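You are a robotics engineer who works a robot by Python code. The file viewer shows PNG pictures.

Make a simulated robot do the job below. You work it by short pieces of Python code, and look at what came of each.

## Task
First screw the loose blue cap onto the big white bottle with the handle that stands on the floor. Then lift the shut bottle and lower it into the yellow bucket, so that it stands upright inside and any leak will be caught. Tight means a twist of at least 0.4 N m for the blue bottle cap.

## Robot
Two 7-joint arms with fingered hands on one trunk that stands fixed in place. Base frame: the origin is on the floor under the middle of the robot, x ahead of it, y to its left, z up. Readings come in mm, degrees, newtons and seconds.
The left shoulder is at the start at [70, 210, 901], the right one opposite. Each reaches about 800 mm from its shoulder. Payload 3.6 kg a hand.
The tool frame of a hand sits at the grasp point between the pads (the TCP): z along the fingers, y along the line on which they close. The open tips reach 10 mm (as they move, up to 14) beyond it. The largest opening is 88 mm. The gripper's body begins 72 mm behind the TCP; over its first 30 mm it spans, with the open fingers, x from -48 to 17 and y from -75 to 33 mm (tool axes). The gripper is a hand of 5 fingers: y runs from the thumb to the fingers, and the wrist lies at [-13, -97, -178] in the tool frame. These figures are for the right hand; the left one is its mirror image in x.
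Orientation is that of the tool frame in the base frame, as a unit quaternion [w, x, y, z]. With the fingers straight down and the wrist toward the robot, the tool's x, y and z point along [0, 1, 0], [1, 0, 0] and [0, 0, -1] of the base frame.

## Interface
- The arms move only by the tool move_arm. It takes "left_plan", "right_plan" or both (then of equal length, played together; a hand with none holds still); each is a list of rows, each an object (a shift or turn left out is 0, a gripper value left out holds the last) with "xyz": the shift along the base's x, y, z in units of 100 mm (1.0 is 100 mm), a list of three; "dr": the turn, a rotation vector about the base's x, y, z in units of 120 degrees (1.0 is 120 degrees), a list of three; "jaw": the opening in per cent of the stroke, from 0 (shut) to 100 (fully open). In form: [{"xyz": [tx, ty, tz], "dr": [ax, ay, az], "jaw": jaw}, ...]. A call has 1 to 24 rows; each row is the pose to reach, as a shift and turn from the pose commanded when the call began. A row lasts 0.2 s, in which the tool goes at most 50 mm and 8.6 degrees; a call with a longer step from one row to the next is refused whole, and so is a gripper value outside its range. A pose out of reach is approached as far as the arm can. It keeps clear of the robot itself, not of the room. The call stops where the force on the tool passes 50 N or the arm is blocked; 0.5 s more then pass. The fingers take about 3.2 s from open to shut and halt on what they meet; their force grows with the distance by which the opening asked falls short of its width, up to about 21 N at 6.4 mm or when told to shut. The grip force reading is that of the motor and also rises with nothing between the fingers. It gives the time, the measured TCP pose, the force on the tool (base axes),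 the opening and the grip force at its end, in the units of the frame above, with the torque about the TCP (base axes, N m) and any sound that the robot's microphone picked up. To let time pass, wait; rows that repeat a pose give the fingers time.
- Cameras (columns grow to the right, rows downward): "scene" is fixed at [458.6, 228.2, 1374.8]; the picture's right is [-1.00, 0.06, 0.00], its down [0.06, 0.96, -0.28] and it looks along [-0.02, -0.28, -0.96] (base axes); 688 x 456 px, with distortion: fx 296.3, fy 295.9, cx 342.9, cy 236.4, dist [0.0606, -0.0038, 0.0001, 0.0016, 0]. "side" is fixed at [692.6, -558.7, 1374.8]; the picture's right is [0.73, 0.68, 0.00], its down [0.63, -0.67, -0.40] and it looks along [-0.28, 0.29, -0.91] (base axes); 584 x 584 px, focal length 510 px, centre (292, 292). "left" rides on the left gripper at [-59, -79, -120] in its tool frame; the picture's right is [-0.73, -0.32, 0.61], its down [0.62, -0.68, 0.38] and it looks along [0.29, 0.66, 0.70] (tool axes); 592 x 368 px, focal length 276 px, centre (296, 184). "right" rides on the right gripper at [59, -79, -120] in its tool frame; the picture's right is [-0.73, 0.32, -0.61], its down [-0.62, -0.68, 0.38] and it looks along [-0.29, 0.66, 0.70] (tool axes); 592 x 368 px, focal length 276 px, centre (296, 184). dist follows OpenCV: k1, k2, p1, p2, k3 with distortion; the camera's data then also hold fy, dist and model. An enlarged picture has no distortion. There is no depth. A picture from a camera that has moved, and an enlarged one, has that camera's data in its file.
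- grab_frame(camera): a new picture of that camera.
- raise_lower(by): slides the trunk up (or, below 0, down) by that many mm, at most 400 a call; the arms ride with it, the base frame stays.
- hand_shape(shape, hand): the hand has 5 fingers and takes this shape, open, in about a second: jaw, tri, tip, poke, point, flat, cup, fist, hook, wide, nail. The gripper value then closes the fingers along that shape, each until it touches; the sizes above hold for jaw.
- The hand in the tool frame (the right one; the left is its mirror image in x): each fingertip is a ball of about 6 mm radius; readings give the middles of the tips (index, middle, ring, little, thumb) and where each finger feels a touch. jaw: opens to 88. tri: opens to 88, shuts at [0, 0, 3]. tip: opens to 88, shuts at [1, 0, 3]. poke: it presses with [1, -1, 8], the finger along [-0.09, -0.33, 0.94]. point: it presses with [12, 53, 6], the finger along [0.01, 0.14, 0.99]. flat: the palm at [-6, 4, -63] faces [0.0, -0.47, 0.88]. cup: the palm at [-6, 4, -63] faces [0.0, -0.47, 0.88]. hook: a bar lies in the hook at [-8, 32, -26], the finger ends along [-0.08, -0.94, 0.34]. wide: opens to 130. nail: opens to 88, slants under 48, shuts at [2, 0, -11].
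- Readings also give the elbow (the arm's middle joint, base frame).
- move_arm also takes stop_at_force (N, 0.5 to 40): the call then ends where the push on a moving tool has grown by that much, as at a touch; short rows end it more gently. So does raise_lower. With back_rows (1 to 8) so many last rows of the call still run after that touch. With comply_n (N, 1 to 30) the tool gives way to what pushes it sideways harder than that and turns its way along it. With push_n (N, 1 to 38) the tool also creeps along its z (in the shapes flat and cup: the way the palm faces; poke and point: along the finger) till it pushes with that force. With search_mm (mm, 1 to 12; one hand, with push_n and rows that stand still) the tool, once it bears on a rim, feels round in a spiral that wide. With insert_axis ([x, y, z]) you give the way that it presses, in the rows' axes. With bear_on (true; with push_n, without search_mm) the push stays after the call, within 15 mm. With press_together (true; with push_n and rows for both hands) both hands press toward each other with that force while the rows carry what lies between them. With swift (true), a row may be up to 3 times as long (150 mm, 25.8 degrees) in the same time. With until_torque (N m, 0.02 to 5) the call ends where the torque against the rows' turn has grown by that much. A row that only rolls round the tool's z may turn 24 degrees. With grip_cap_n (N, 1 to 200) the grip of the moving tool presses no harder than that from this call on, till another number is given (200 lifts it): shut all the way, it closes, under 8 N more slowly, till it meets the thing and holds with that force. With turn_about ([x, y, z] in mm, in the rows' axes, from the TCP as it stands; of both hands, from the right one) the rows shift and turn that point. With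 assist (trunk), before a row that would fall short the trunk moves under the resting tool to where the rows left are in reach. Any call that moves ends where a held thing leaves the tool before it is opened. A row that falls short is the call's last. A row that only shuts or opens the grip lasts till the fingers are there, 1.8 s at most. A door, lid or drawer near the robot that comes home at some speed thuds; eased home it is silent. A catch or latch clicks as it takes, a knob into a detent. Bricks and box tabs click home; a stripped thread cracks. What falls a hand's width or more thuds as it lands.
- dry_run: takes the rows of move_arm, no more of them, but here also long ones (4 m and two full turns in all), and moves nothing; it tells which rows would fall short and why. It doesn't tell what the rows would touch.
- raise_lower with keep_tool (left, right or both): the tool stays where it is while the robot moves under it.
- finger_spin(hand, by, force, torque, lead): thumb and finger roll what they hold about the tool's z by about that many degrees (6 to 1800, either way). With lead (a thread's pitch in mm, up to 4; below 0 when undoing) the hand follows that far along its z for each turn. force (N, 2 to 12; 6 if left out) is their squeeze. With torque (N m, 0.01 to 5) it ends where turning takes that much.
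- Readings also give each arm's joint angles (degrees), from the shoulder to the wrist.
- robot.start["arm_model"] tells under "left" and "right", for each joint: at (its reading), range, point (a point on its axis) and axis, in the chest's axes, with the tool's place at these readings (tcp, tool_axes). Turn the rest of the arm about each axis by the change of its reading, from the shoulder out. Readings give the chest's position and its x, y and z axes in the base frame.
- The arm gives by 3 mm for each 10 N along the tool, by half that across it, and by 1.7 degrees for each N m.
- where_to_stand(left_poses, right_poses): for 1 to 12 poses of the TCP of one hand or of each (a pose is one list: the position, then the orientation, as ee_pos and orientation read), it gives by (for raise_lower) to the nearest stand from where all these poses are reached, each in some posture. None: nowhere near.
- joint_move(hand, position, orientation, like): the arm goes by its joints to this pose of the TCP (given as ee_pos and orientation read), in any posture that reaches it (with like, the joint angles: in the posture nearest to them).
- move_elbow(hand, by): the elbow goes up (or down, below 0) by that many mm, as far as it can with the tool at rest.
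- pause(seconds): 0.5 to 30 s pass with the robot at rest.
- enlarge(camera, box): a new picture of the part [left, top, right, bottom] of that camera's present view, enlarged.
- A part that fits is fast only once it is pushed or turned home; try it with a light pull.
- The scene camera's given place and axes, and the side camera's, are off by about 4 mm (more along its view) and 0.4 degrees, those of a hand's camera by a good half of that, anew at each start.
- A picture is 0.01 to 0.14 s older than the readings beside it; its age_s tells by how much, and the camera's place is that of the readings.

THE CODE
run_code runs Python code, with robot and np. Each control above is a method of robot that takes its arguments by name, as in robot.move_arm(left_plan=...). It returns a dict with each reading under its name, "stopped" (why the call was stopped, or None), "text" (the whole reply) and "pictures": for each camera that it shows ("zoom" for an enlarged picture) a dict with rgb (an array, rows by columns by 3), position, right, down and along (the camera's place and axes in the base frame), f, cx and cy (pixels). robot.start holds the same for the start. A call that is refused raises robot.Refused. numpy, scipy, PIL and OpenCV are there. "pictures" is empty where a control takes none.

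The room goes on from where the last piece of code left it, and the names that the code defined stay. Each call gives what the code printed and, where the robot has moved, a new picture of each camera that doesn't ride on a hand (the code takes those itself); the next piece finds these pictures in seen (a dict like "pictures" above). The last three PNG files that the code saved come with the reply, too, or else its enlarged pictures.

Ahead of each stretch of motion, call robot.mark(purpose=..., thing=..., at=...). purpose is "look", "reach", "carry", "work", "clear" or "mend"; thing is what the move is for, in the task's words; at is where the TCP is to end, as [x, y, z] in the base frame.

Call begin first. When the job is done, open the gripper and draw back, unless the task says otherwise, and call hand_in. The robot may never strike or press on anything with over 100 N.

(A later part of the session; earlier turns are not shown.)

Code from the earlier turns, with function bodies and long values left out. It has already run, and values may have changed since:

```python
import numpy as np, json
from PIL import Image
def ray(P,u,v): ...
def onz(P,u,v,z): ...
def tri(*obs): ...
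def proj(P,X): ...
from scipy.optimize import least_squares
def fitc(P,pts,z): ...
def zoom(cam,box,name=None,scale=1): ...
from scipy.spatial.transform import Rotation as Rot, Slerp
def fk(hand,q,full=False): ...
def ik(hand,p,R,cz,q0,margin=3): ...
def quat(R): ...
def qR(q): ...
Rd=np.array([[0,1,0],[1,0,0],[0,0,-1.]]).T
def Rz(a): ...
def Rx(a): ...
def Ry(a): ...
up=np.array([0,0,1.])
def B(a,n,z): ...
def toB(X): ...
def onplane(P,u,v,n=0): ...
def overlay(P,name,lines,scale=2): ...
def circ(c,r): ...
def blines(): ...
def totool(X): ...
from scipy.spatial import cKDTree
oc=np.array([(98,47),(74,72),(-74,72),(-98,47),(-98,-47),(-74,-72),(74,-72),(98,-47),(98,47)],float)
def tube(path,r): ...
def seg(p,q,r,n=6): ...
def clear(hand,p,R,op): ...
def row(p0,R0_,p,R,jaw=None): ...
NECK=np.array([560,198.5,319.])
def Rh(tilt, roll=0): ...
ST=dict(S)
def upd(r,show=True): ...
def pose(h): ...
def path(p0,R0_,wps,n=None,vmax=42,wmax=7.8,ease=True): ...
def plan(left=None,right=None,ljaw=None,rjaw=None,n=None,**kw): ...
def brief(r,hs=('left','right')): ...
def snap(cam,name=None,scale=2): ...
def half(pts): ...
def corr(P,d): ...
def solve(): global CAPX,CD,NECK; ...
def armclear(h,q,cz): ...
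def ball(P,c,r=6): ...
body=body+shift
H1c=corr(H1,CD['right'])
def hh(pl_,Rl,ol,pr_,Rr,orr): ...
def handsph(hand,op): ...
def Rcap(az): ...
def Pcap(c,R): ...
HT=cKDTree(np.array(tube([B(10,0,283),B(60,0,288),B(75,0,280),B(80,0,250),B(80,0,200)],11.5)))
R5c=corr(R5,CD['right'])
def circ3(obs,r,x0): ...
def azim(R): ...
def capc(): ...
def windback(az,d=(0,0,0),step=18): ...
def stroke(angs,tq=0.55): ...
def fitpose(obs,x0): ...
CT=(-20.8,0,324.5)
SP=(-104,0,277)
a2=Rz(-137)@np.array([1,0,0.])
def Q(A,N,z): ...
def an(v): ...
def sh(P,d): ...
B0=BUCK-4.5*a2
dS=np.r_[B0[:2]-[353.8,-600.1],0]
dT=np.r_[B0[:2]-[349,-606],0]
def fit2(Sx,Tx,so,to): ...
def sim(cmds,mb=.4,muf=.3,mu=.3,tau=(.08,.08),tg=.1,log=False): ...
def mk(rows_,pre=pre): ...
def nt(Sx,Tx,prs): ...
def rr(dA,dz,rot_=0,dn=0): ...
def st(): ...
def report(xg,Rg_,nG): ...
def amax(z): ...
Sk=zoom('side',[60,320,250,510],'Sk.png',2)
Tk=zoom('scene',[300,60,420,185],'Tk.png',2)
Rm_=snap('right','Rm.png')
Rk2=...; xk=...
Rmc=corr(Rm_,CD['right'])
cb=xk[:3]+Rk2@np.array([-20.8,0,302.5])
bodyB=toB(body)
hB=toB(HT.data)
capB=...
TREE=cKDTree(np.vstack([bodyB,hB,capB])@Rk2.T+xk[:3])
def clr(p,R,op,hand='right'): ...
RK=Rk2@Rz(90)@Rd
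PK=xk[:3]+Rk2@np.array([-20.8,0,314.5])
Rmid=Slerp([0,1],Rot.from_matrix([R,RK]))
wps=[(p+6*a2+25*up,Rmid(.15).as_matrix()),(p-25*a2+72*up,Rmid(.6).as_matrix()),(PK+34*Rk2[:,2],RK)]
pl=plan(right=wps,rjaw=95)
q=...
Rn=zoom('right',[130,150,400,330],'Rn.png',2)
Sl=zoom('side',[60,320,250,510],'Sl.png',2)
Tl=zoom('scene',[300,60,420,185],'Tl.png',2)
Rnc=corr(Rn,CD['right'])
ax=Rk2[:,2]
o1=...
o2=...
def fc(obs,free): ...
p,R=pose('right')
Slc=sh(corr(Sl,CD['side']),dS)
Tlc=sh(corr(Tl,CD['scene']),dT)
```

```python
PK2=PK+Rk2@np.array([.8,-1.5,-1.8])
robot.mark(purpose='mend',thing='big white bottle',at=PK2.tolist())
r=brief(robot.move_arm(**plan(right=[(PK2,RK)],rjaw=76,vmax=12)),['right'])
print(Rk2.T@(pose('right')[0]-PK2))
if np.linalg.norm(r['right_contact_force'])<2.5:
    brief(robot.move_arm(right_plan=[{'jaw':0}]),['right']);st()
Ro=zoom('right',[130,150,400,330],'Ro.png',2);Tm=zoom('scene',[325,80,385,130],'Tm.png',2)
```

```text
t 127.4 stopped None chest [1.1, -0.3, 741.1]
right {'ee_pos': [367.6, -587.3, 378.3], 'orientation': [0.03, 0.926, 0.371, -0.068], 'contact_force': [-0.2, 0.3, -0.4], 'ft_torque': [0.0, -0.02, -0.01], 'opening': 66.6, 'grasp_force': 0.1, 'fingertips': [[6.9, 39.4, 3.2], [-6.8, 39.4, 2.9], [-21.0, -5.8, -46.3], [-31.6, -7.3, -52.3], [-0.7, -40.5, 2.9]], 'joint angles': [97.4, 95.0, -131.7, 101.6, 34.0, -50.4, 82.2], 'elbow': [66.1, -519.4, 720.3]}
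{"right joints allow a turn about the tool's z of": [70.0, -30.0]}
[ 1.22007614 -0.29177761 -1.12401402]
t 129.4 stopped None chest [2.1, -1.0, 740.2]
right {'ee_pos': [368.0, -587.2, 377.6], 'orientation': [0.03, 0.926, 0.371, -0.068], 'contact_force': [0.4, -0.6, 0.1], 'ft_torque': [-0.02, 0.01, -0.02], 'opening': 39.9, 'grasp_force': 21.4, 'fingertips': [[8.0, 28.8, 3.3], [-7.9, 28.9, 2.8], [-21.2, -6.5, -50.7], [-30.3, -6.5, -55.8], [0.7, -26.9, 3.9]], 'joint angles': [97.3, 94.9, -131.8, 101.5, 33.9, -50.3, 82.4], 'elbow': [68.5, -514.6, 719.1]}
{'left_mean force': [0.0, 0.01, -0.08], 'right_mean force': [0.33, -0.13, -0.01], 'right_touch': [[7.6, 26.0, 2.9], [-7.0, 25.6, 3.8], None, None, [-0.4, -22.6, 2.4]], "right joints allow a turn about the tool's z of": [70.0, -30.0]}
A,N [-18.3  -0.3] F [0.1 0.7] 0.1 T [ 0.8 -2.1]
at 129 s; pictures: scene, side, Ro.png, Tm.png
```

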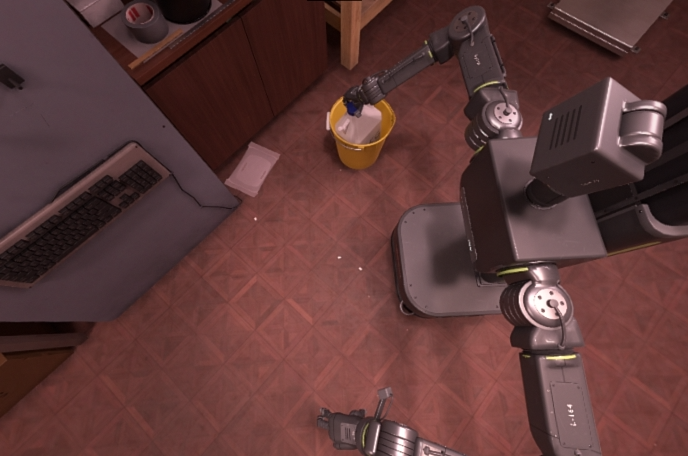

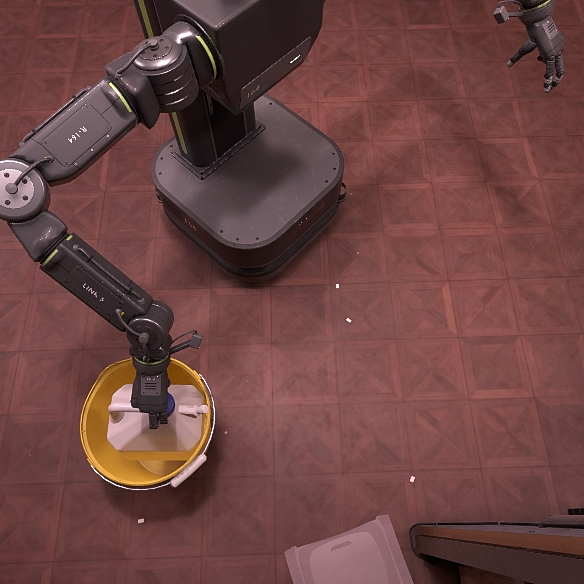

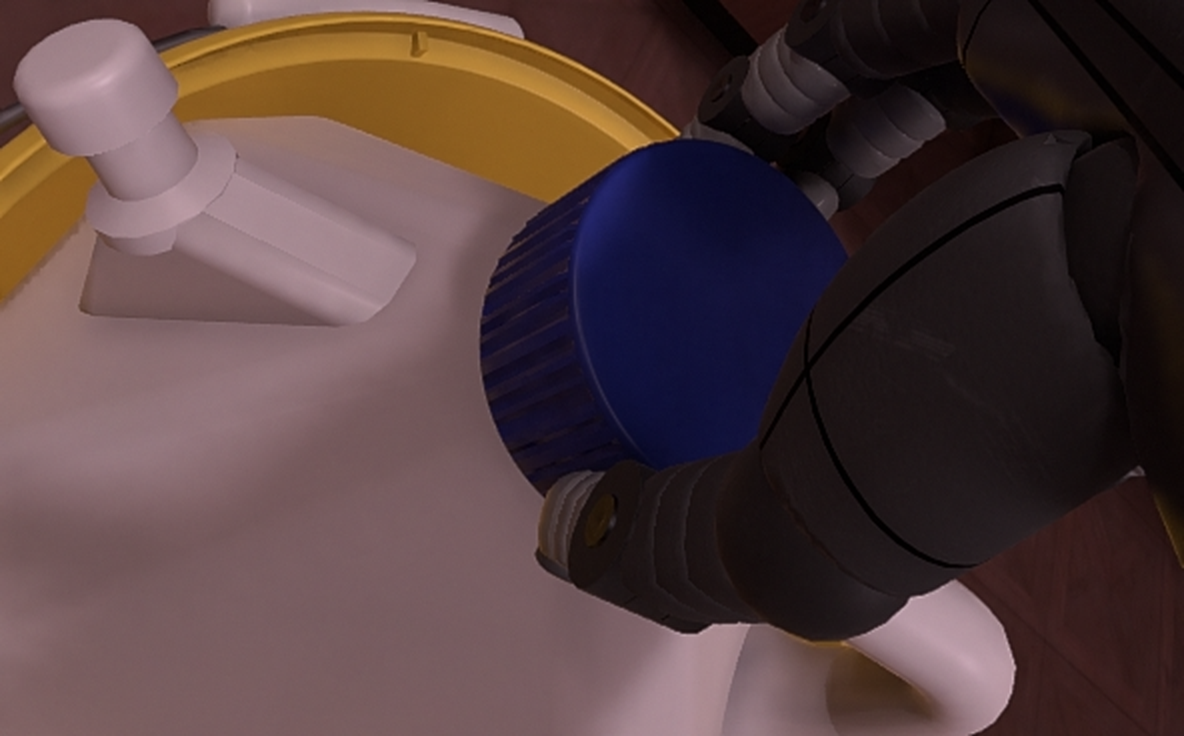

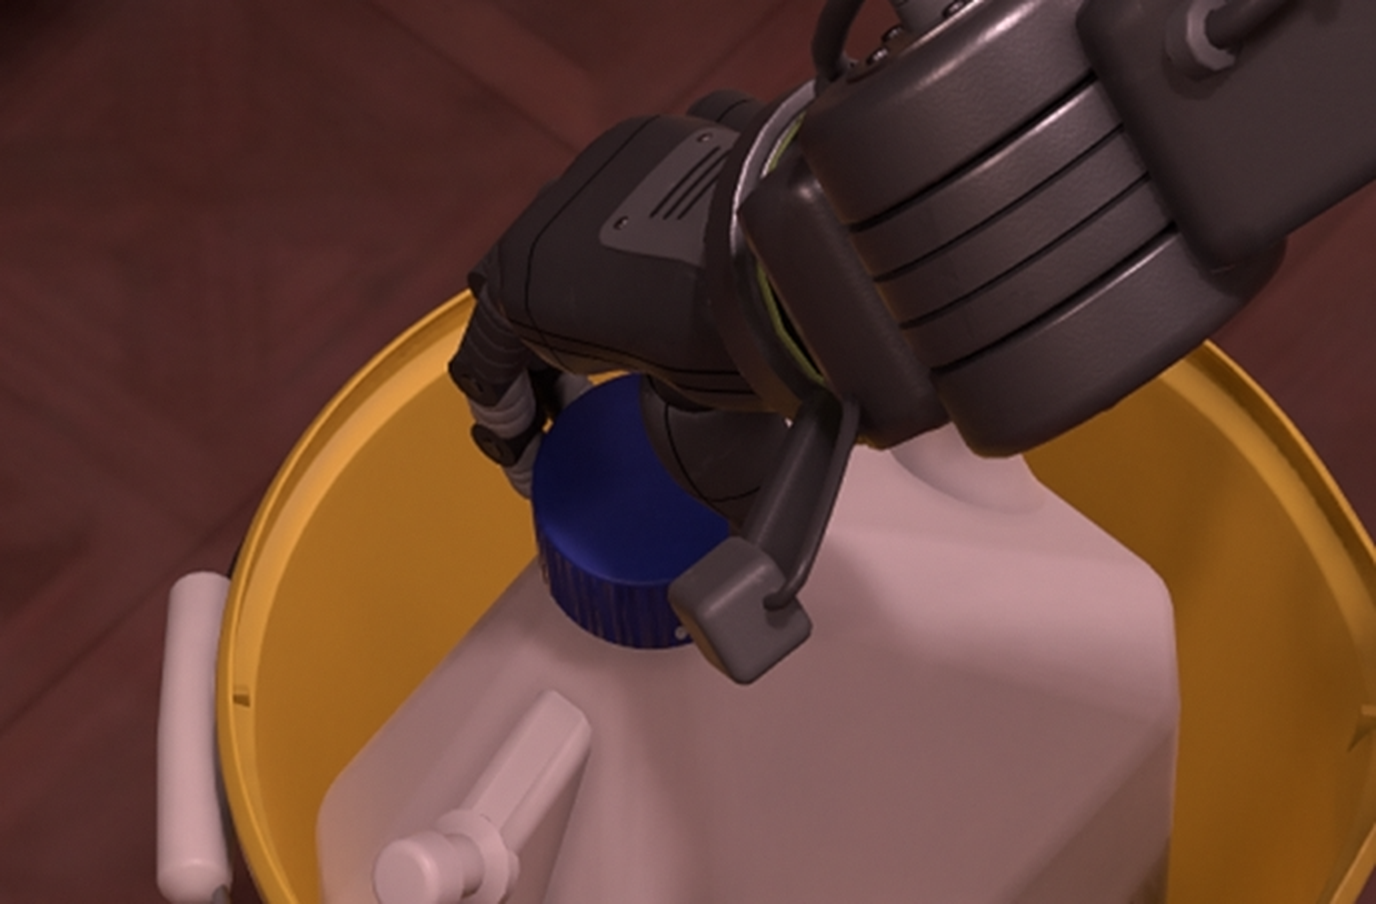

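```python
p,R=pose('right');pK,RKm=p,R
robot.mark(purpose='mend',thing='big white bottle',at=(p+18*a2+18*up).tolist())
rows=[rr(*v) for v in [(0,3,0),(0,7,0),(1,10,.5),(4,13,1.8),(7,16,3.2),(10,19,4.6),(13,22,6),(16,24.5,7.3),(18,26,8)]]
brief(robot.move_arm(right_plan=rows),['right']);st()
Sn=zoom('side',[60,320,250,510],'Sn.png',2);Tn=zoom('scene',[300,60,420,185],'Tn.png',2);Rp=zoom('right',[130,150,400,330],'Rp.png',2)
```

```text
t 131.6 stopped stopped in row 9 (right hand): the held thing left the tool; the commanded pose is now the measured one chest [1.8, -1.1, 740.5]
right {'ee_pos': [354.1, -600.8, 403.8], 'orientation': [0.007, 0.928, 0.373, -0.004], 'contact_force': [0.3, -1.0, -0.1], 'ft_torque': [-0.02, 0.02, 0.01], 'opening': 12.4, 'grasp_force': 0.0, 'fingertips': [[7.6, 15.4, 3.0], [-6.6, 14.6, 3.7], [-20.9, -6.4, -49.0], [-30.6, -6.5, -53.7], [0.3, -9.1, 2.0]], 'joint angles': [93.2, 103.5, -122.3, 102.9, 40.0, -43.2, 74.2], 'elbow': [24.7, -515.6, 722.0]}
{"right joints allow a turn about the tool's z of": [70.0, -20.0], 'stopped in row 9 (right hand)': 'the held thing left the tool; the commanded pose is now the measured one'}
A,N [1.1 0.2] F [0.5 0.9] -0.1 T [ 0.1 -2.8]
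at 132 s; pictures: scene, side, Sn.png, Tn.png, Rp.png
```

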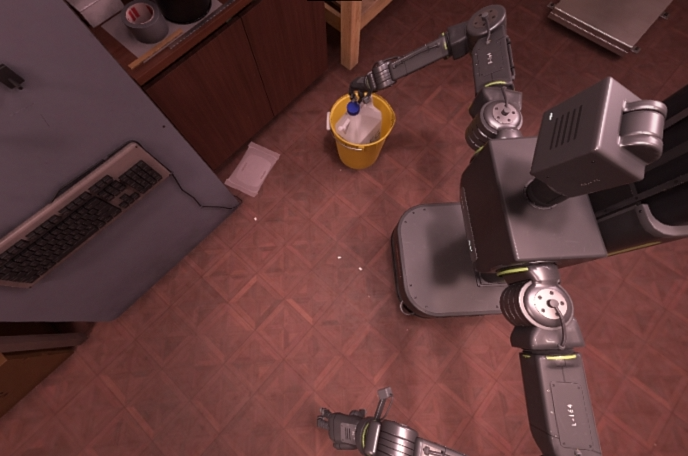

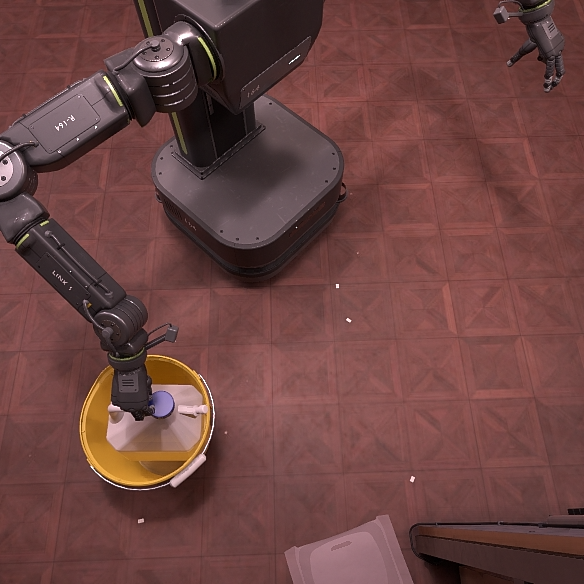

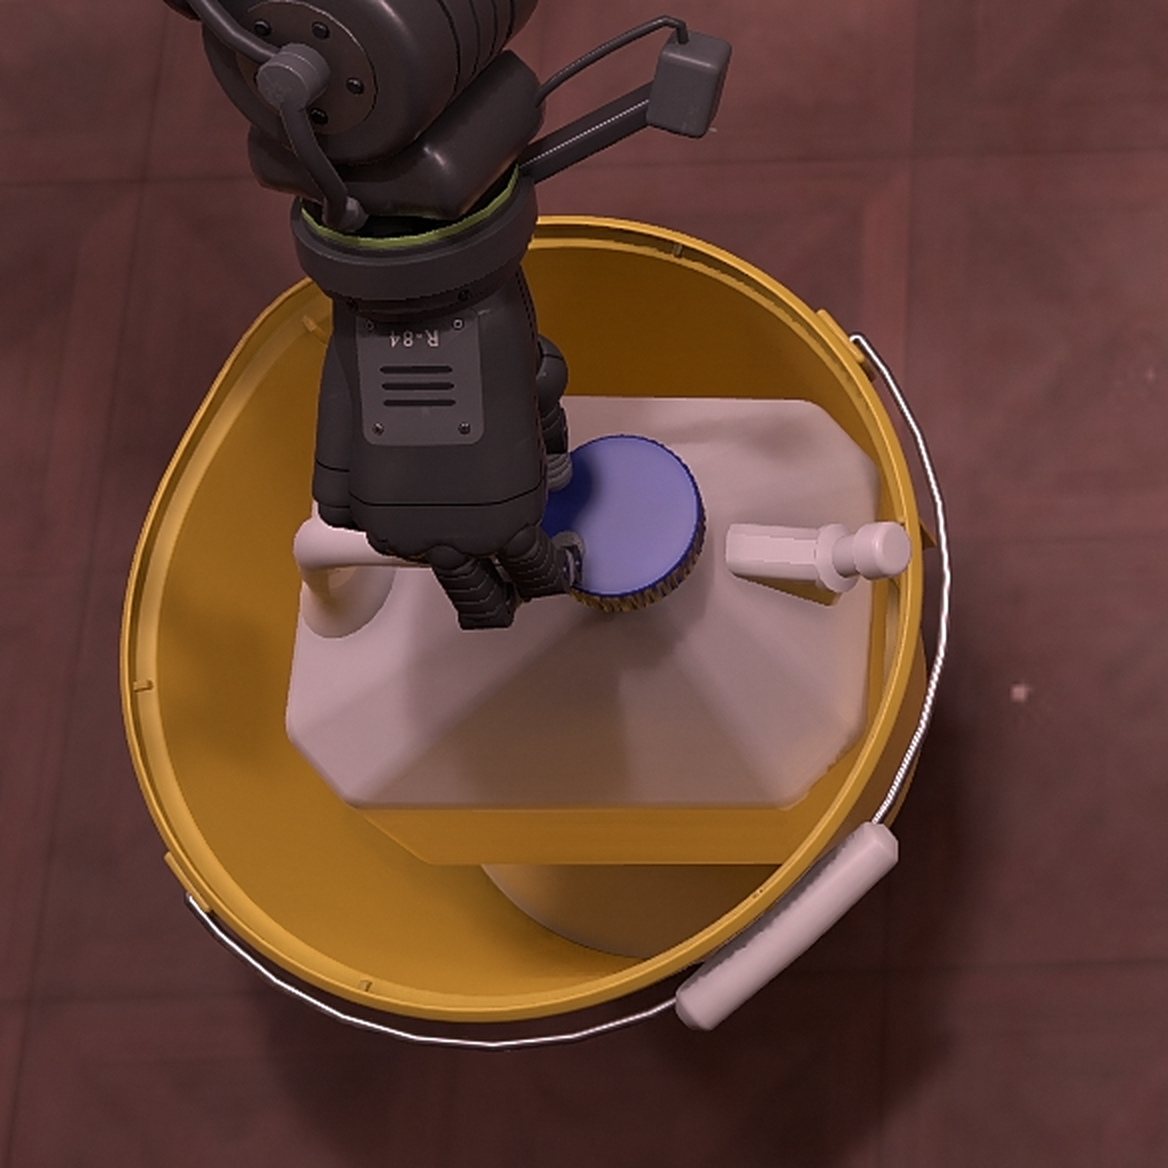

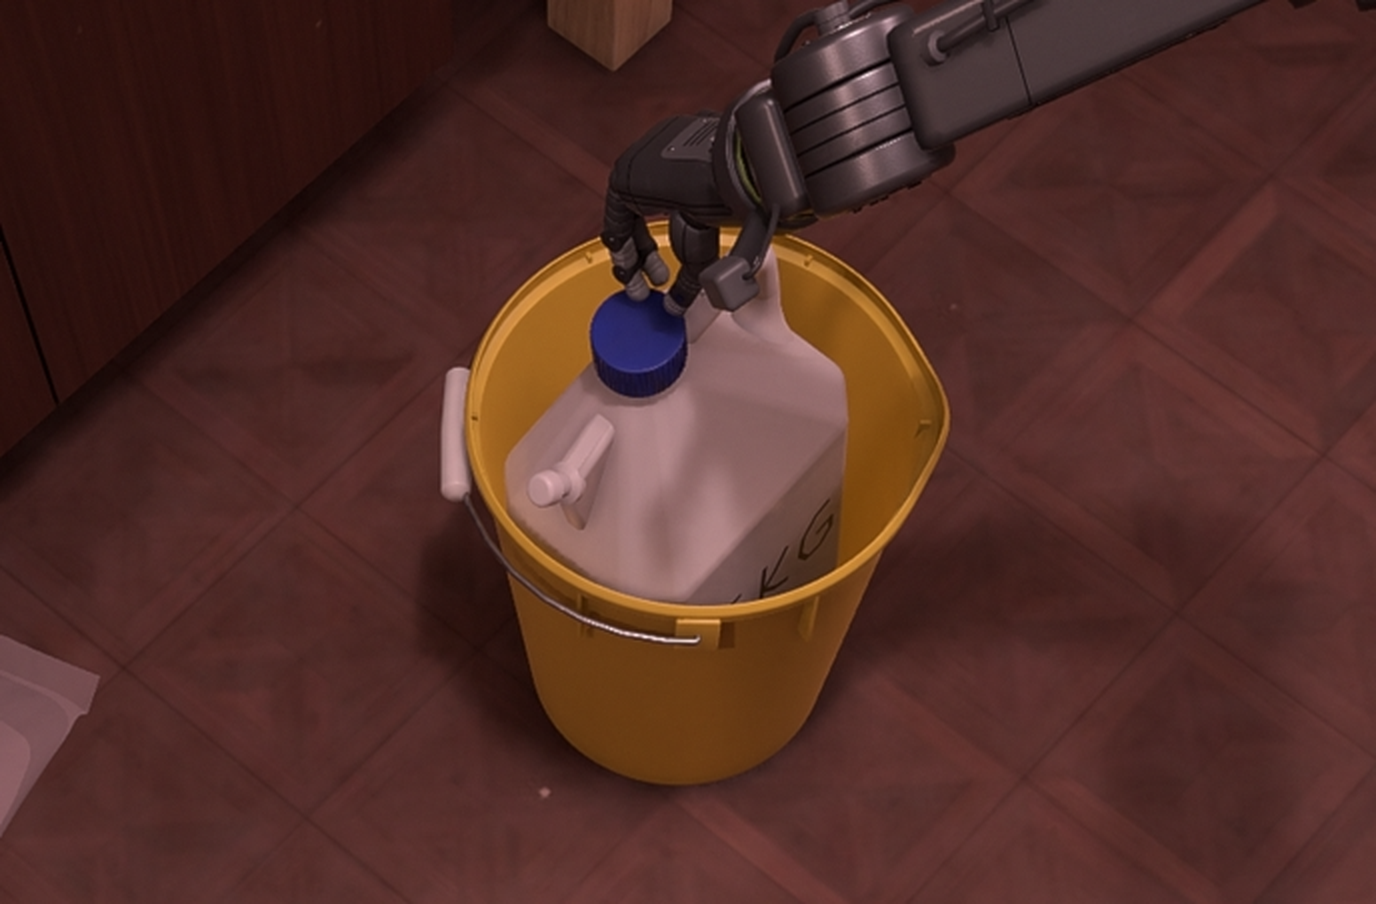

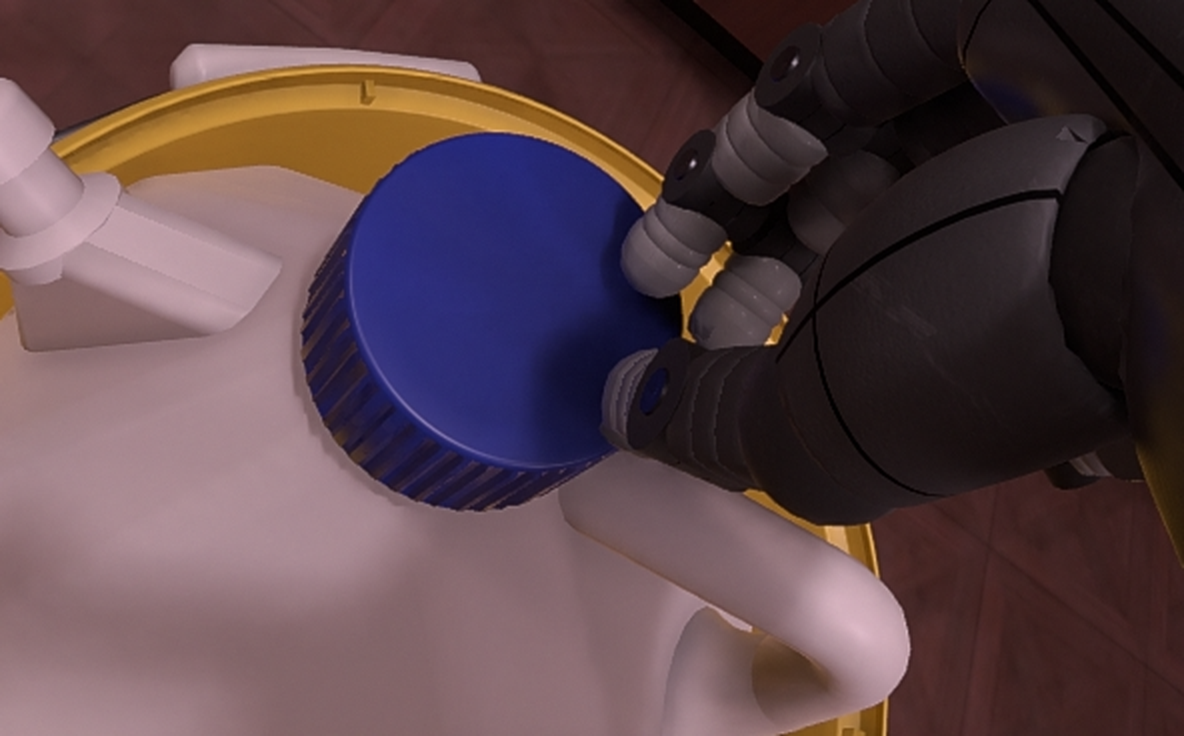

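```python
Roc=corr(Ro,CD['right']);Rpc=corr(Rp,CD['right'])
o3=[(Roc,half([(692,139),(630,158),(585,215),(570,290),(585,380),(625,450),(770,165),(830,225)]),21.6,0),(Roc,half([(480,335),(488,280),(512,238),(492,410),(520,468)]),0,0.2)]
o4=[(Rpc,half([(500,132),(420,153),(365,210),(346,285),(372,375),(440,445),(530,472),(600,455),(590,160)]),21.6,0),(Rpc,half([(302,345),(312,290),(315,405),(360,467),(420,502),(480,511)]),0,0.2)]
for o,fr in ((o3,0),(o4,0),(o1+o3,1),(o1+o2+o3+o4,1)):
    x=fc(o,fr);print((Rk2.T@(x[:3]-cb)).round(1),x[3].round(1),'in tool at grip',(RKm.T@(x[:3]-pK)).round(1))
def f(x):
    out=[]
    for P,pts,h,dr in o3:
        c=pK+RKm@np.array([x[2],1.4,x[0]])+h*ax
        for u,v in pts:
            o,d=ray(P,u,v);X=o+d*((c-o)@ax)/(d@ax);out.append(np.linalg.norm(X-c)-x[1]-dr)
    return out
print('with touch constraint',least_squares(f,[13,25.7,0]).x)
# profile under the cap, from the earlier close view (neck open)
for P,pts in ((H1c,[(292,180),(275,203),(530,203),(570,243)]),(R5c,[(328,542),(300,598),(702,484),(760,525)])):
    c=np.r_[NECK[:2],0];v=c-P['position'];v[2]=0;v/=np.linalg.norm(v)
    for u_,v_ in pts:
        o,d=ray(P,u_/2,v_/2);X=o+d*((c-o)@v)/(d@v);print(np.linalg.norm((X-c)[:2]).round(1),X[2].round(1),end=' | ')
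    print()
```

```text
[ 1.6 -0.2 -3. ] 25.7 in tool at grip [-0.1  1.5 11.5]
[ 2.2 -1.8 -4.5] 25.7 in tool at grip [-0.7 -0.2 13. ]
[ 3.4 -0.8 -3.4] 26.9 in tool at grip [-1.8  0.9 11.9]
[ 1.7 -1.6 -3.9] 25.9 in tool at grip [-0.2  0.  12.3]
with touch constraint [11.30592434 25.51592161  0.18216538]
23.7 293.9 | 27.2 287.9 | 24.2 293.3 | 33.7 283.4 | 
24.3 294.1 | 29.7 285.2 | 24.5 294.1 | 33.2 284.2 |
at 132 s; pictures: none, as the robot has not moved
```

```python
PK3=pK+Rk2@np.array([3.2,.8,-12.8])
robot.mark(purpose='mend',thing='big white bottle',at=PK3.tolist())
p,R=pose('right');top=PK3+40*Rk2[:,2]
rows=[row(p,R,a,Ra_,78) for a,Ra_ in path(p,R,[(top,RK)],n=2)]
rows+=[dict(rows[-1],jaw=80)]
r=brief(robot.move_arm(right_plan=rows),['right'])
if r['right_opening']>60:
    r=brief(robot.move_arm(right_plan=[{'xyz':(-Rk2[:,2]*h/100).tolist()} for h in (8,20,31,37,40)]),['right'])
print(Rk2.T@(pose('right')[0]-PK3))
Rq=zoom('right',[130,150,400,330],'Rq.png',2)
```

```text
t 133.4 stopped None chest [2.0, -1.0, 740.5]
right {'ee_pos': [369.7, -586.3, 404.7], 'orientation': [0.032, 0.925, 0.372, -0.068], 'contact_force': [0.6, 0.0, -0.1], 'ft_torque': [-0.02, 0.0, 0.0], 'opening': 70.4, 'grasp_force': 0.1, 'fingertips': [[8.0, 41.3, 2.9], [-7.2, 41.1, 3.2], [-21.5, -5.7, -46.6], [-29.4, -8.0, -51.6], [-0.7, -41.6, 2.8]], 'joint angles': [92.6, 97.5, -122.0, 104.5, 36.7, -53.8, 77.5], 'elbow': [54.6, -517.4, 725.8]}
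{"right joints allow a turn about the tool's z of": [50.0, -40.0]}
t 134.9 stopped None chest [2.0, -1.0, 740.5]
right {'ee_pos': [365.8, -591.3, 365.7], 'orientation': [0.032, 0.925, 0.372, -0.068], 'contact_force': [0.4, -0.5, 0.6], 'ft_torque': [0.02, 0.03, -0.03], 'opening': 70.5, 'grasp_force': 0.0, 'fingertips': [[8.0, 41.3, 2.9], [-7.2, 41.1, 3.2], [-21.5, -5.7, -46.6], [-29.4, -8.0, -51.6], [-0.7, -41.6, 2.8]], 'joint angles': [88.5, 93.1, -126.4, 99.7, 32.3, -47.5, 85.9], 'elbow': [76.6, -518.8, 723.3]}
{"right joints allow a turn about the tool's z of": [90.0, -30.0]}
[-0.60604331  0.53379954  0.36004954]
at 135 s; pictures: scene, side, Rq.png
```

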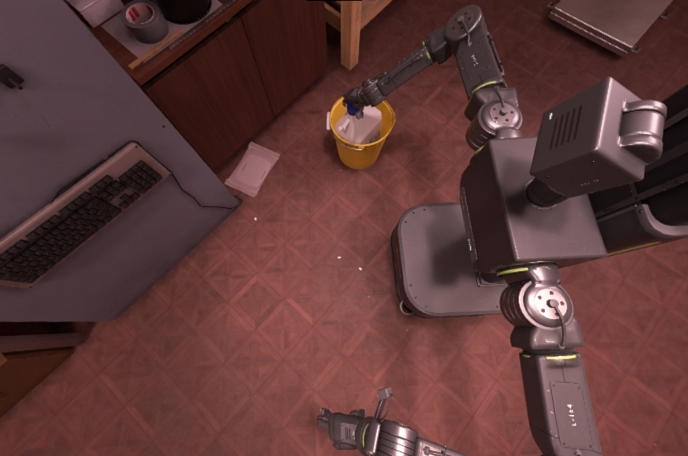

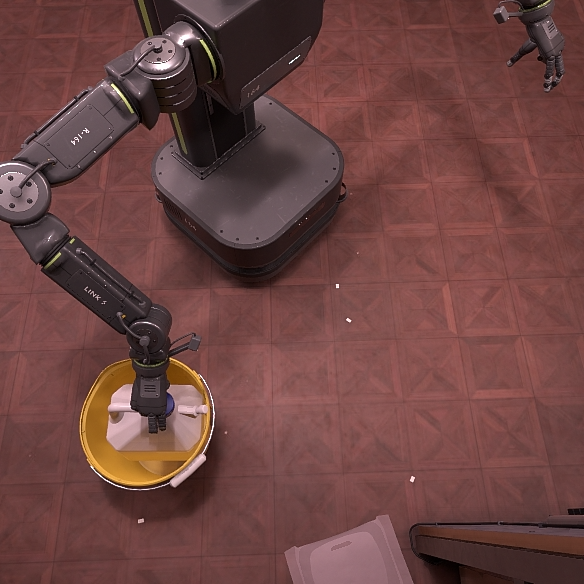

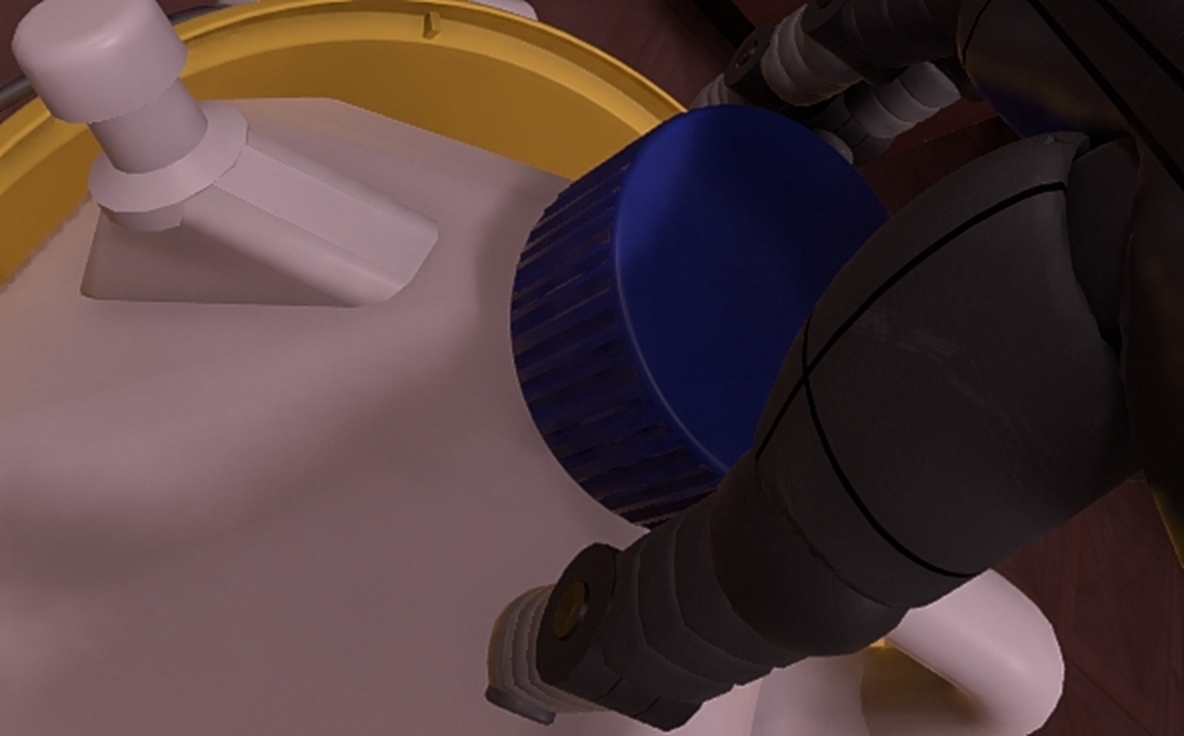

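```python
brief(robot.move_arm(right_plan=[{'jaw':0}]),['right']);st()
Rr_=zoom('right',[130,150,400,330],'Rr.png',2)
pK3,_=pose('right')
r=brief(robot.move_arm(right_plan=[rr(*v) for v in [(0,3,0),(.5,6.5,0),(2,10,.6),(4,12.5,1.5)]]),['right']);st()
Rs_=zoom('right',[130,150,400,330],'Rs.png',2);To=zoom('scene',[300,60,420,185],'To.png',2);So=zoom('side',[60,320,250,510])
```

```text
t 137.5 stopped None chest [1.6, -0.5, 741.5]
right {'ee_pos': [366.1, -590.4, 364.4], 'orientation': [0.031, 0.925, 0.372, -0.068], 'contact_force': [-0.8, -0.9, -2.7], 'ft_torque': [0.03, 0.03, 0.0], 'opening': 37.5, 'grasp_force': 20.8, 'fingertips': [[7.9, 26.1, 2.9], [-6.9, 25.8, 3.4], [-20.9, -5.3, -54.2], [-29.6, -6.9, -58.4], [0.2, -27.5, 2.9]], 'joint angles': [88.4, 93.1, -126.4, 99.7, 32.2, -47.5, 86.0], 'elbow': [76.6, -518.8, 723.3]}
{'left_mean force': [0.39, -0.08, -0.1], 'right_mean force': [0.43, 0.0, 0.0], 'right_touch': [[7.2, 24.3, -2.3], [-8.3, 23.6, 2.0], [-21.7, 12.2, -23.8], None, [0.2, -23.8, -1.1]], "right joints allow a turn about the tool's z of": [90.0, -30.0]}
A,N [-14.8   0.7] F [1.2 0.1] -2.7 T [-4.2 -0.1]
t 139.0 stopped None chest [2.9, -2.9, 740.7]
right {'ee_pos': [362.6, -595.3, 378.4], 'orientation': [0.024, 0.926, 0.372, -0.055], 'contact_force': [-1.4, -0.9, -19.8], 'ft_torque': [0.13, 0.05, -0.05], 'opening': 35.2, 'grasp_force': 21.0, 'fingertips': [[9.1, 26.9, 3.4], [-9.1, 26.5, 4.6], [-20.6, -3.6, -55.1], [-31.1, -5.1, -59.4], [0.2, -27.5, 2.9]], 'joint angles': [89.1, 96.5, -123.9, 101.4, 34.5, -47.4, 81.9], 'elbow': [60.9, -517.5, 725.8]}
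{'right_touch': [[7.7, 24.8, -0.5], [-8.5, 24.4, 0.8], None, None, [-0.4, -24.2, 1.0]], "right joints allow a turn about the tool's z of": [80.0, -30.0]}
A,N [-8.9  1.9] F [ 1.6 -0.3] -19.8 T [-12.9   5.2]
at 139 s; pictures: scene, side, Rr.png, Rs.png, To.png
```

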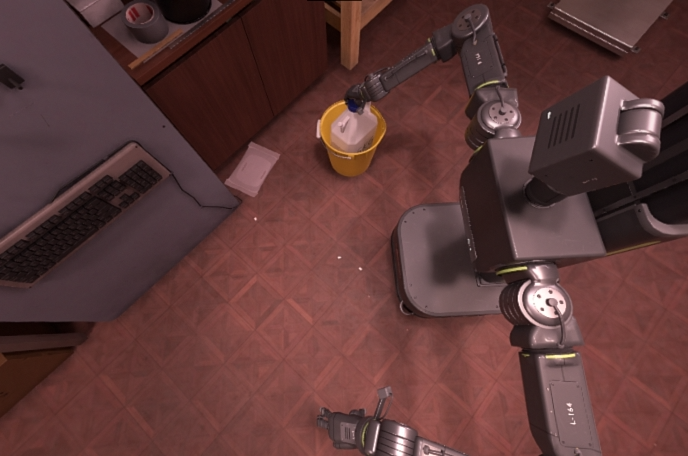

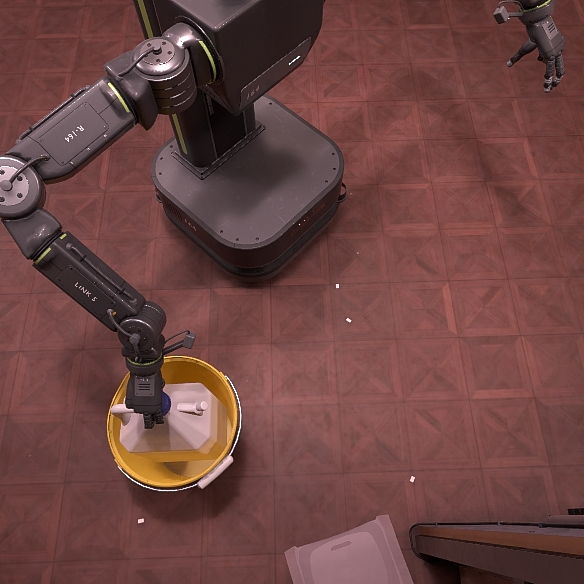

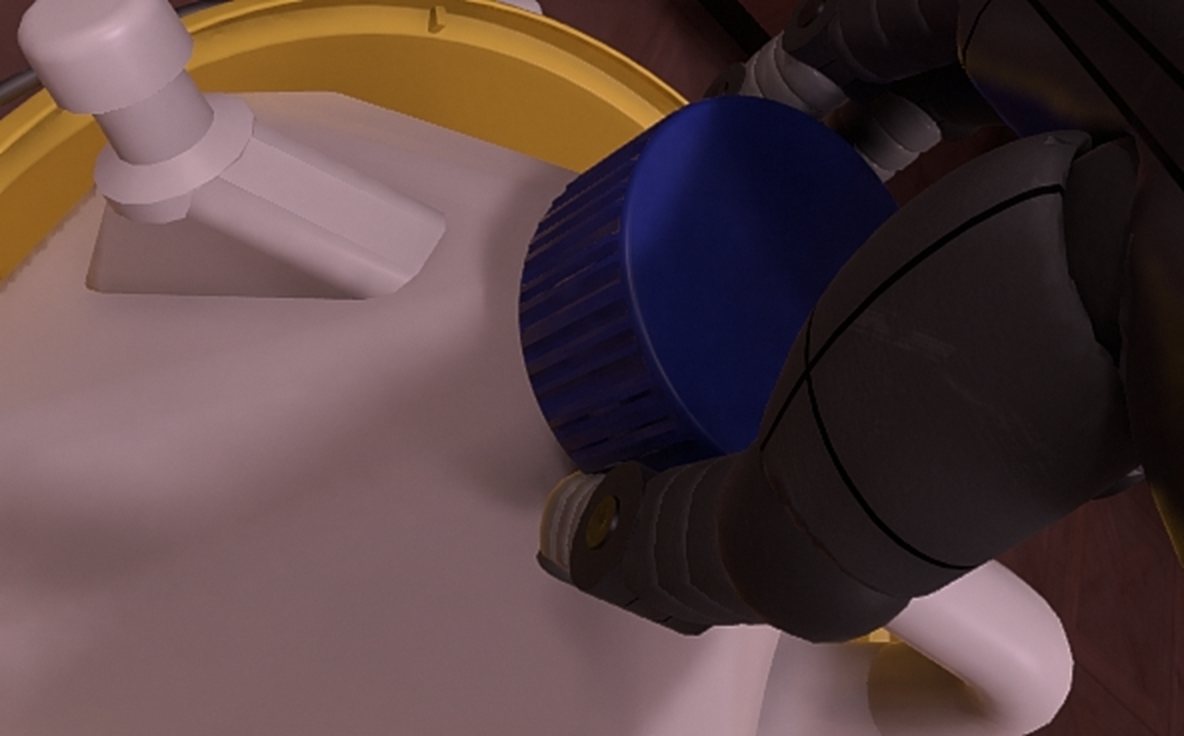

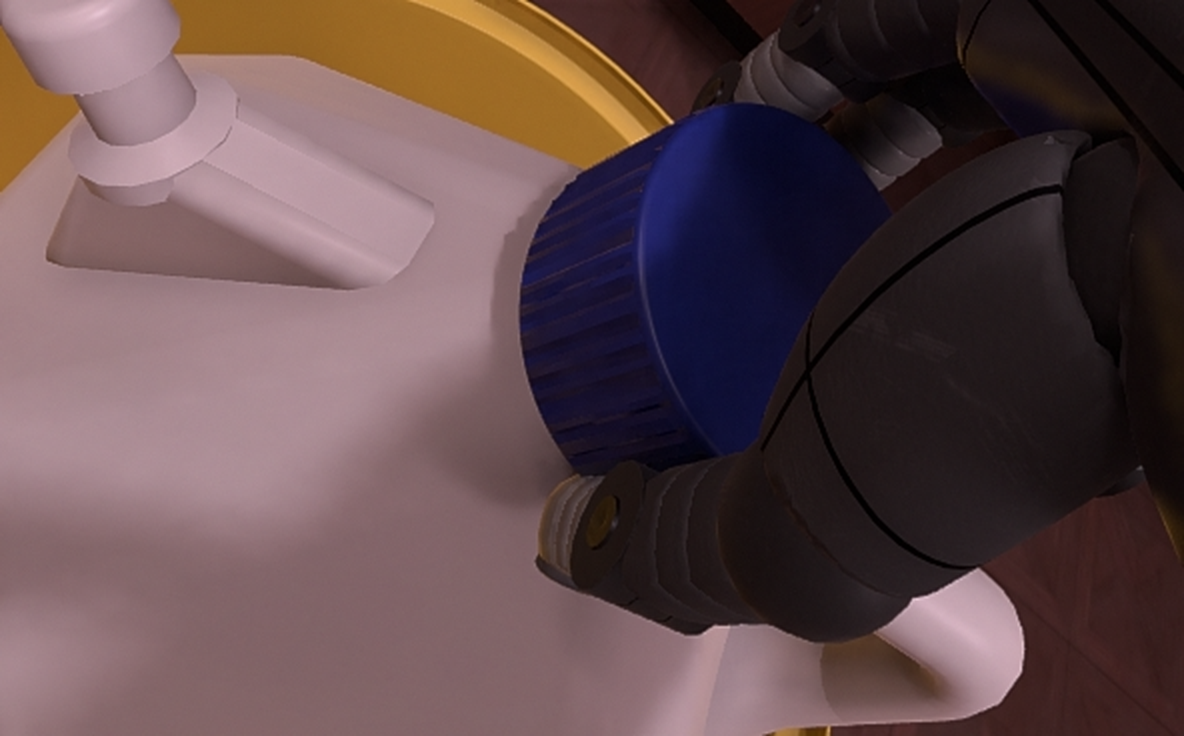

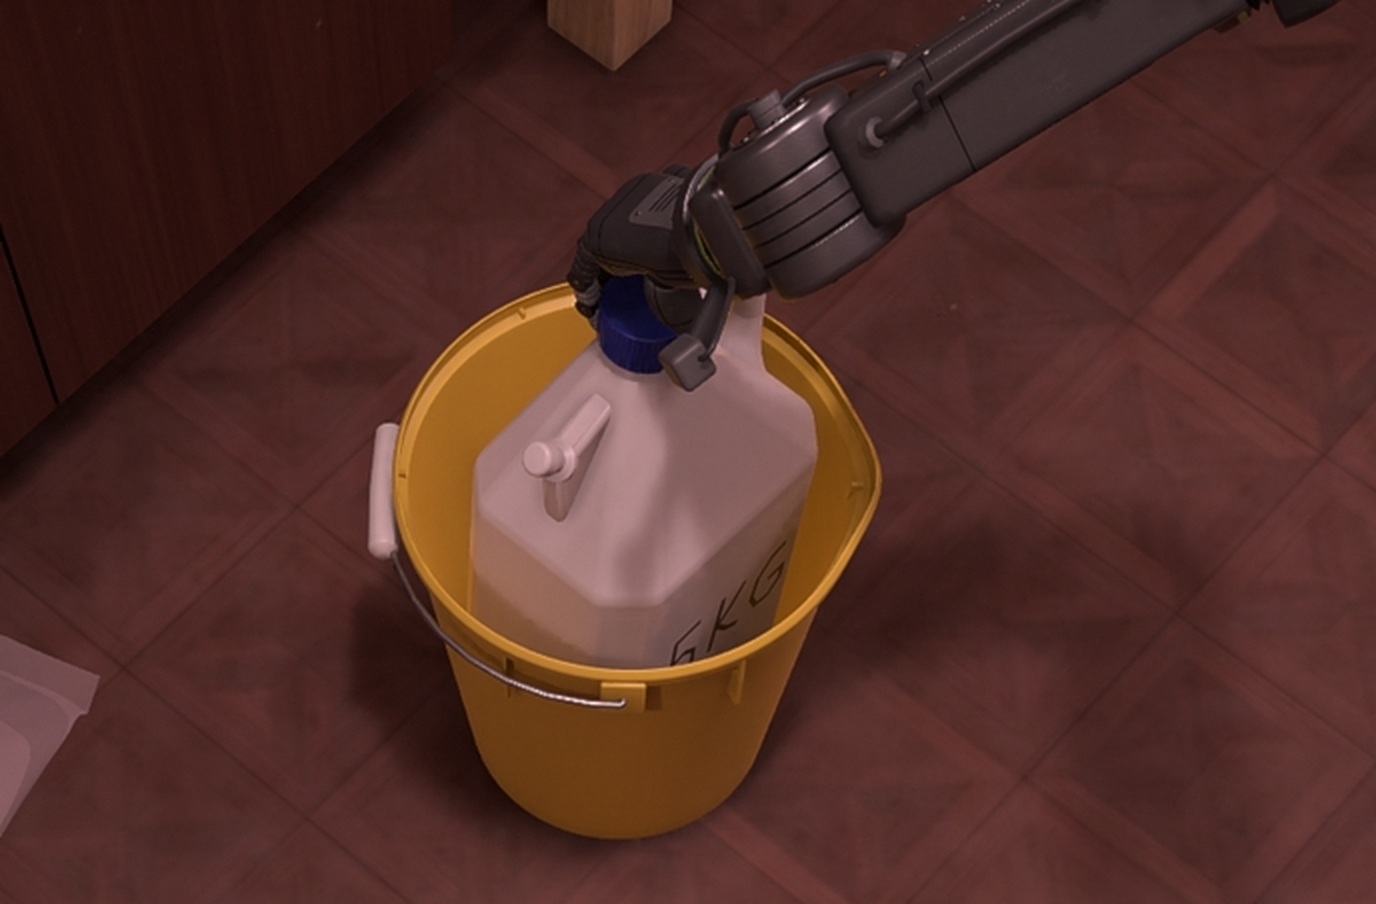

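```python
Image.fromarray(So['rgb']).resize((1168,1168),Image.LANCZOS).save('So.png')
Rt=snap('right','Rt.png')
```

```text
at 139 s; pictures: So.png, Rt.png
```

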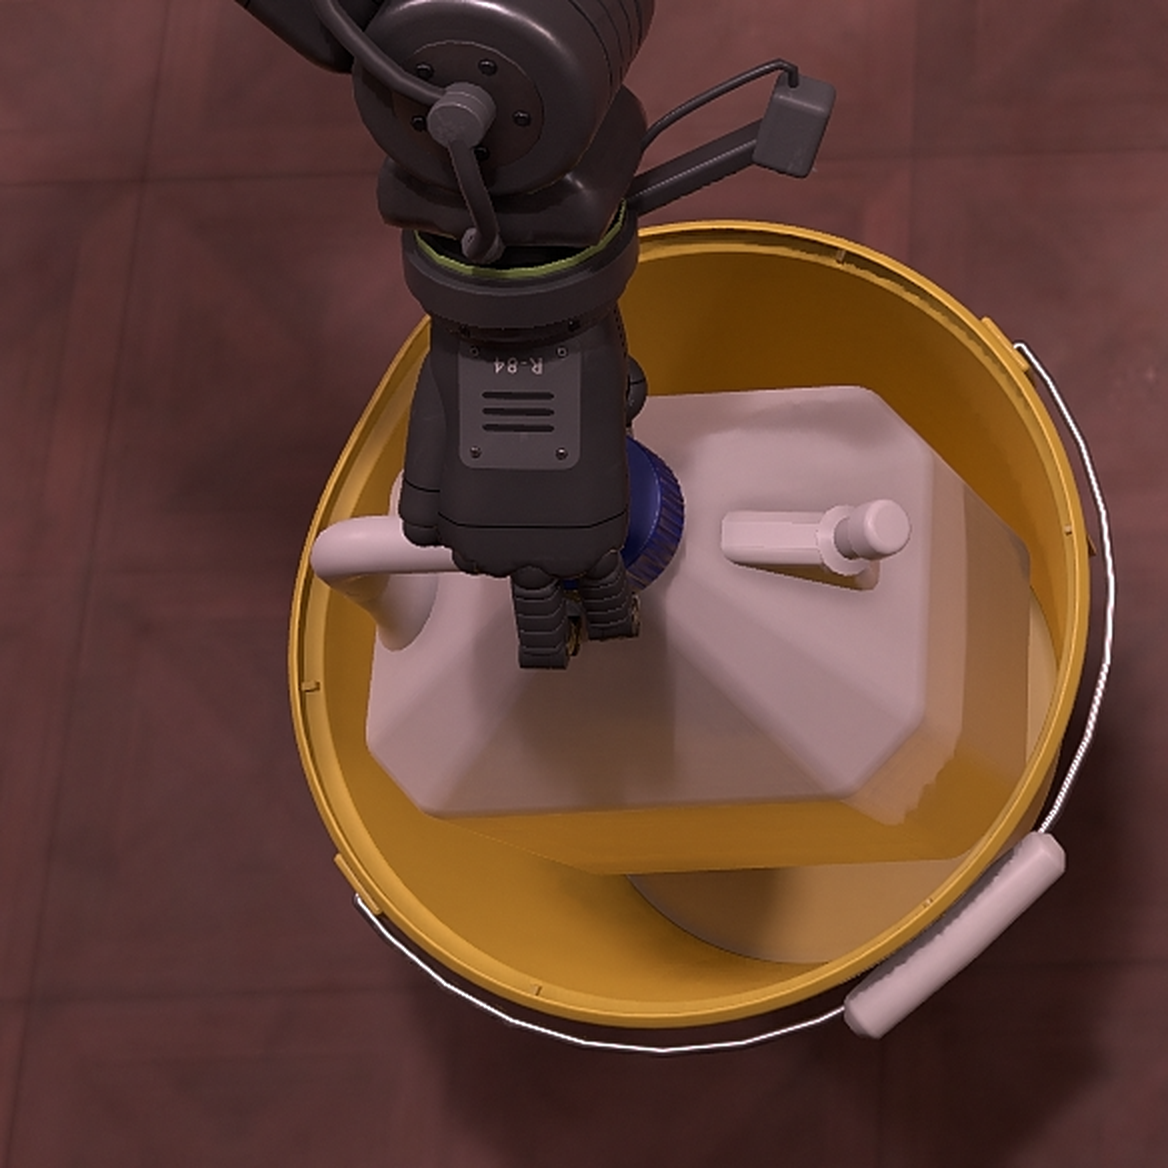

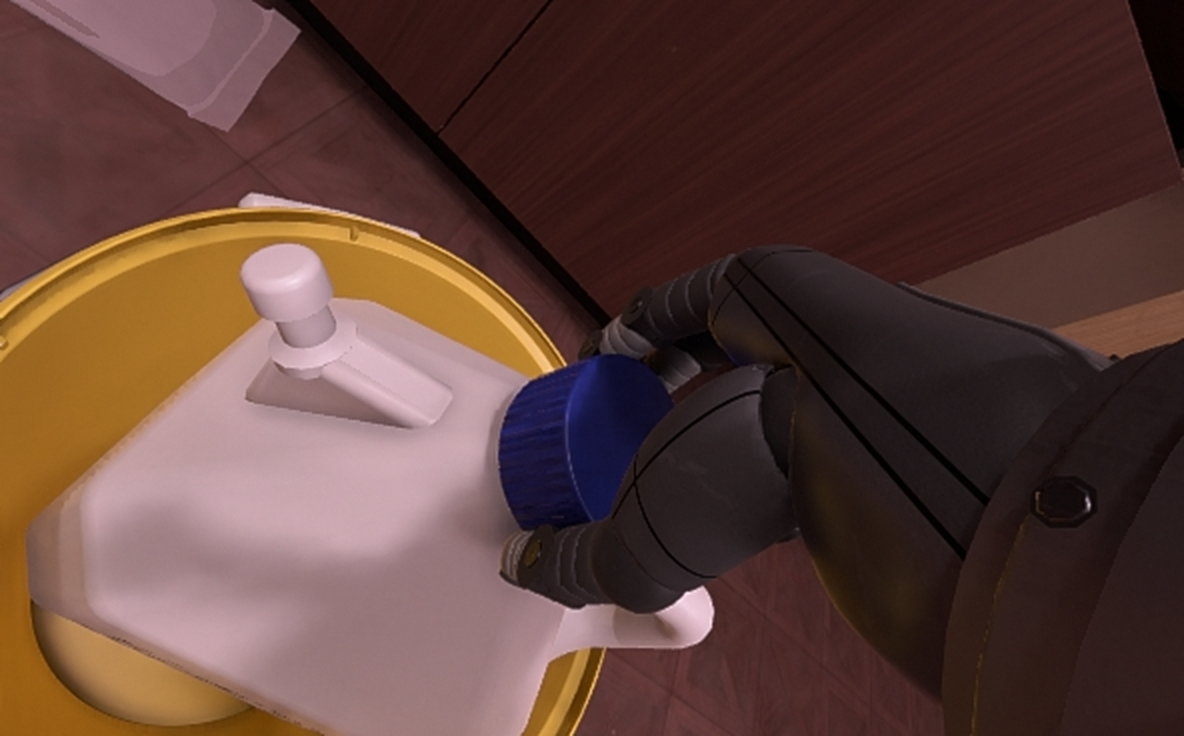

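```python
xo,Ro2=fit2(So,To,[((866,386),(-74.5,-71,184)),((848,797),(-74,71.5,181)),((425,816),(74,71.5,181)),((598,872),(71,70,1)),((1029,548),(-95,-46,1)),((922,716),(-98,47,182)),((932,458),(-98,-47,182)),((885,528),SP)],[((598,606),(-98,-47,182)),((659,605),(-74,-71,182)),((816,467),(74,-71,182)),((537,455),SP)])
report(xo,Ro2,nt(So,To,[((480,331),(855,489)),((537,991),(521,312)),((928,903),(402,475)),((1019,346),(624,703))]))
A=sh(corr(So,CD['side']),dS);b=fitc(A,half([(288,670),(320,820),(480,998),(650,1027),(820,988),(990,858),(1089,600),(1030,385),(870,250),(730,220)]),258);print(an(np.r_[b[0][:2],0]-B0),b)
Rtc=corr(Rt,CD['right'])
Ls=[[xo[:3]+Ro2@np.array([a,n,z]) for a,n in oc_] for oc_,z in (([(95,46),(71,70),(-71,70),(-95,46),(-95,-46),(-71,-70),(71,-70),(95,-46),(95,46)],1),(oc,182))]
overlay(Rtc,'o1.png',Ls);overlay(A,'o2.png',Ls)
```

```text
[ 3.693e+02 -5.916e+02  7.420e+01 -1.354e+02  4.500e+00  4.000e-01] [2.  1.5 1.1 3.1 3.2 2.5 2.2 1.4 1.4 1.5 4.3 2.4]
bucket turn [0.4 0.5] 1.3 0.6
bucket base [-19.2   8.7] -0.1
(95, 46, 1) 69.0 gap 2.3
(95, -46, 1) 69.0 gap -1.5
(71, 70, 1) 70.0 gap 9.9
(71, -70, 1) 70.0 gap 3.8
(-95, 46, 1) 82.0 gap 8.0
(-95, -46, 1) 82.0 gap 4.0
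(-71, 70, 1) 80.0 gap 14.3
(-71, -70, 1) 80.0 gap 8.0
(-98, 47, 182) 263.0 gap 38.4
(-98, -47, 182) 263.0 gap 34.1
TCP in bucket [ 6.7 -4.2] 378.6 TCP in bottle [-1.660e+01  1.000e-01  3.039e+02]
[-15.    6.1] (array([ 369.9, -594.2,  139.7]), np.float64(2.2))
at 139 s; pictures: o1.png, o2.png
```

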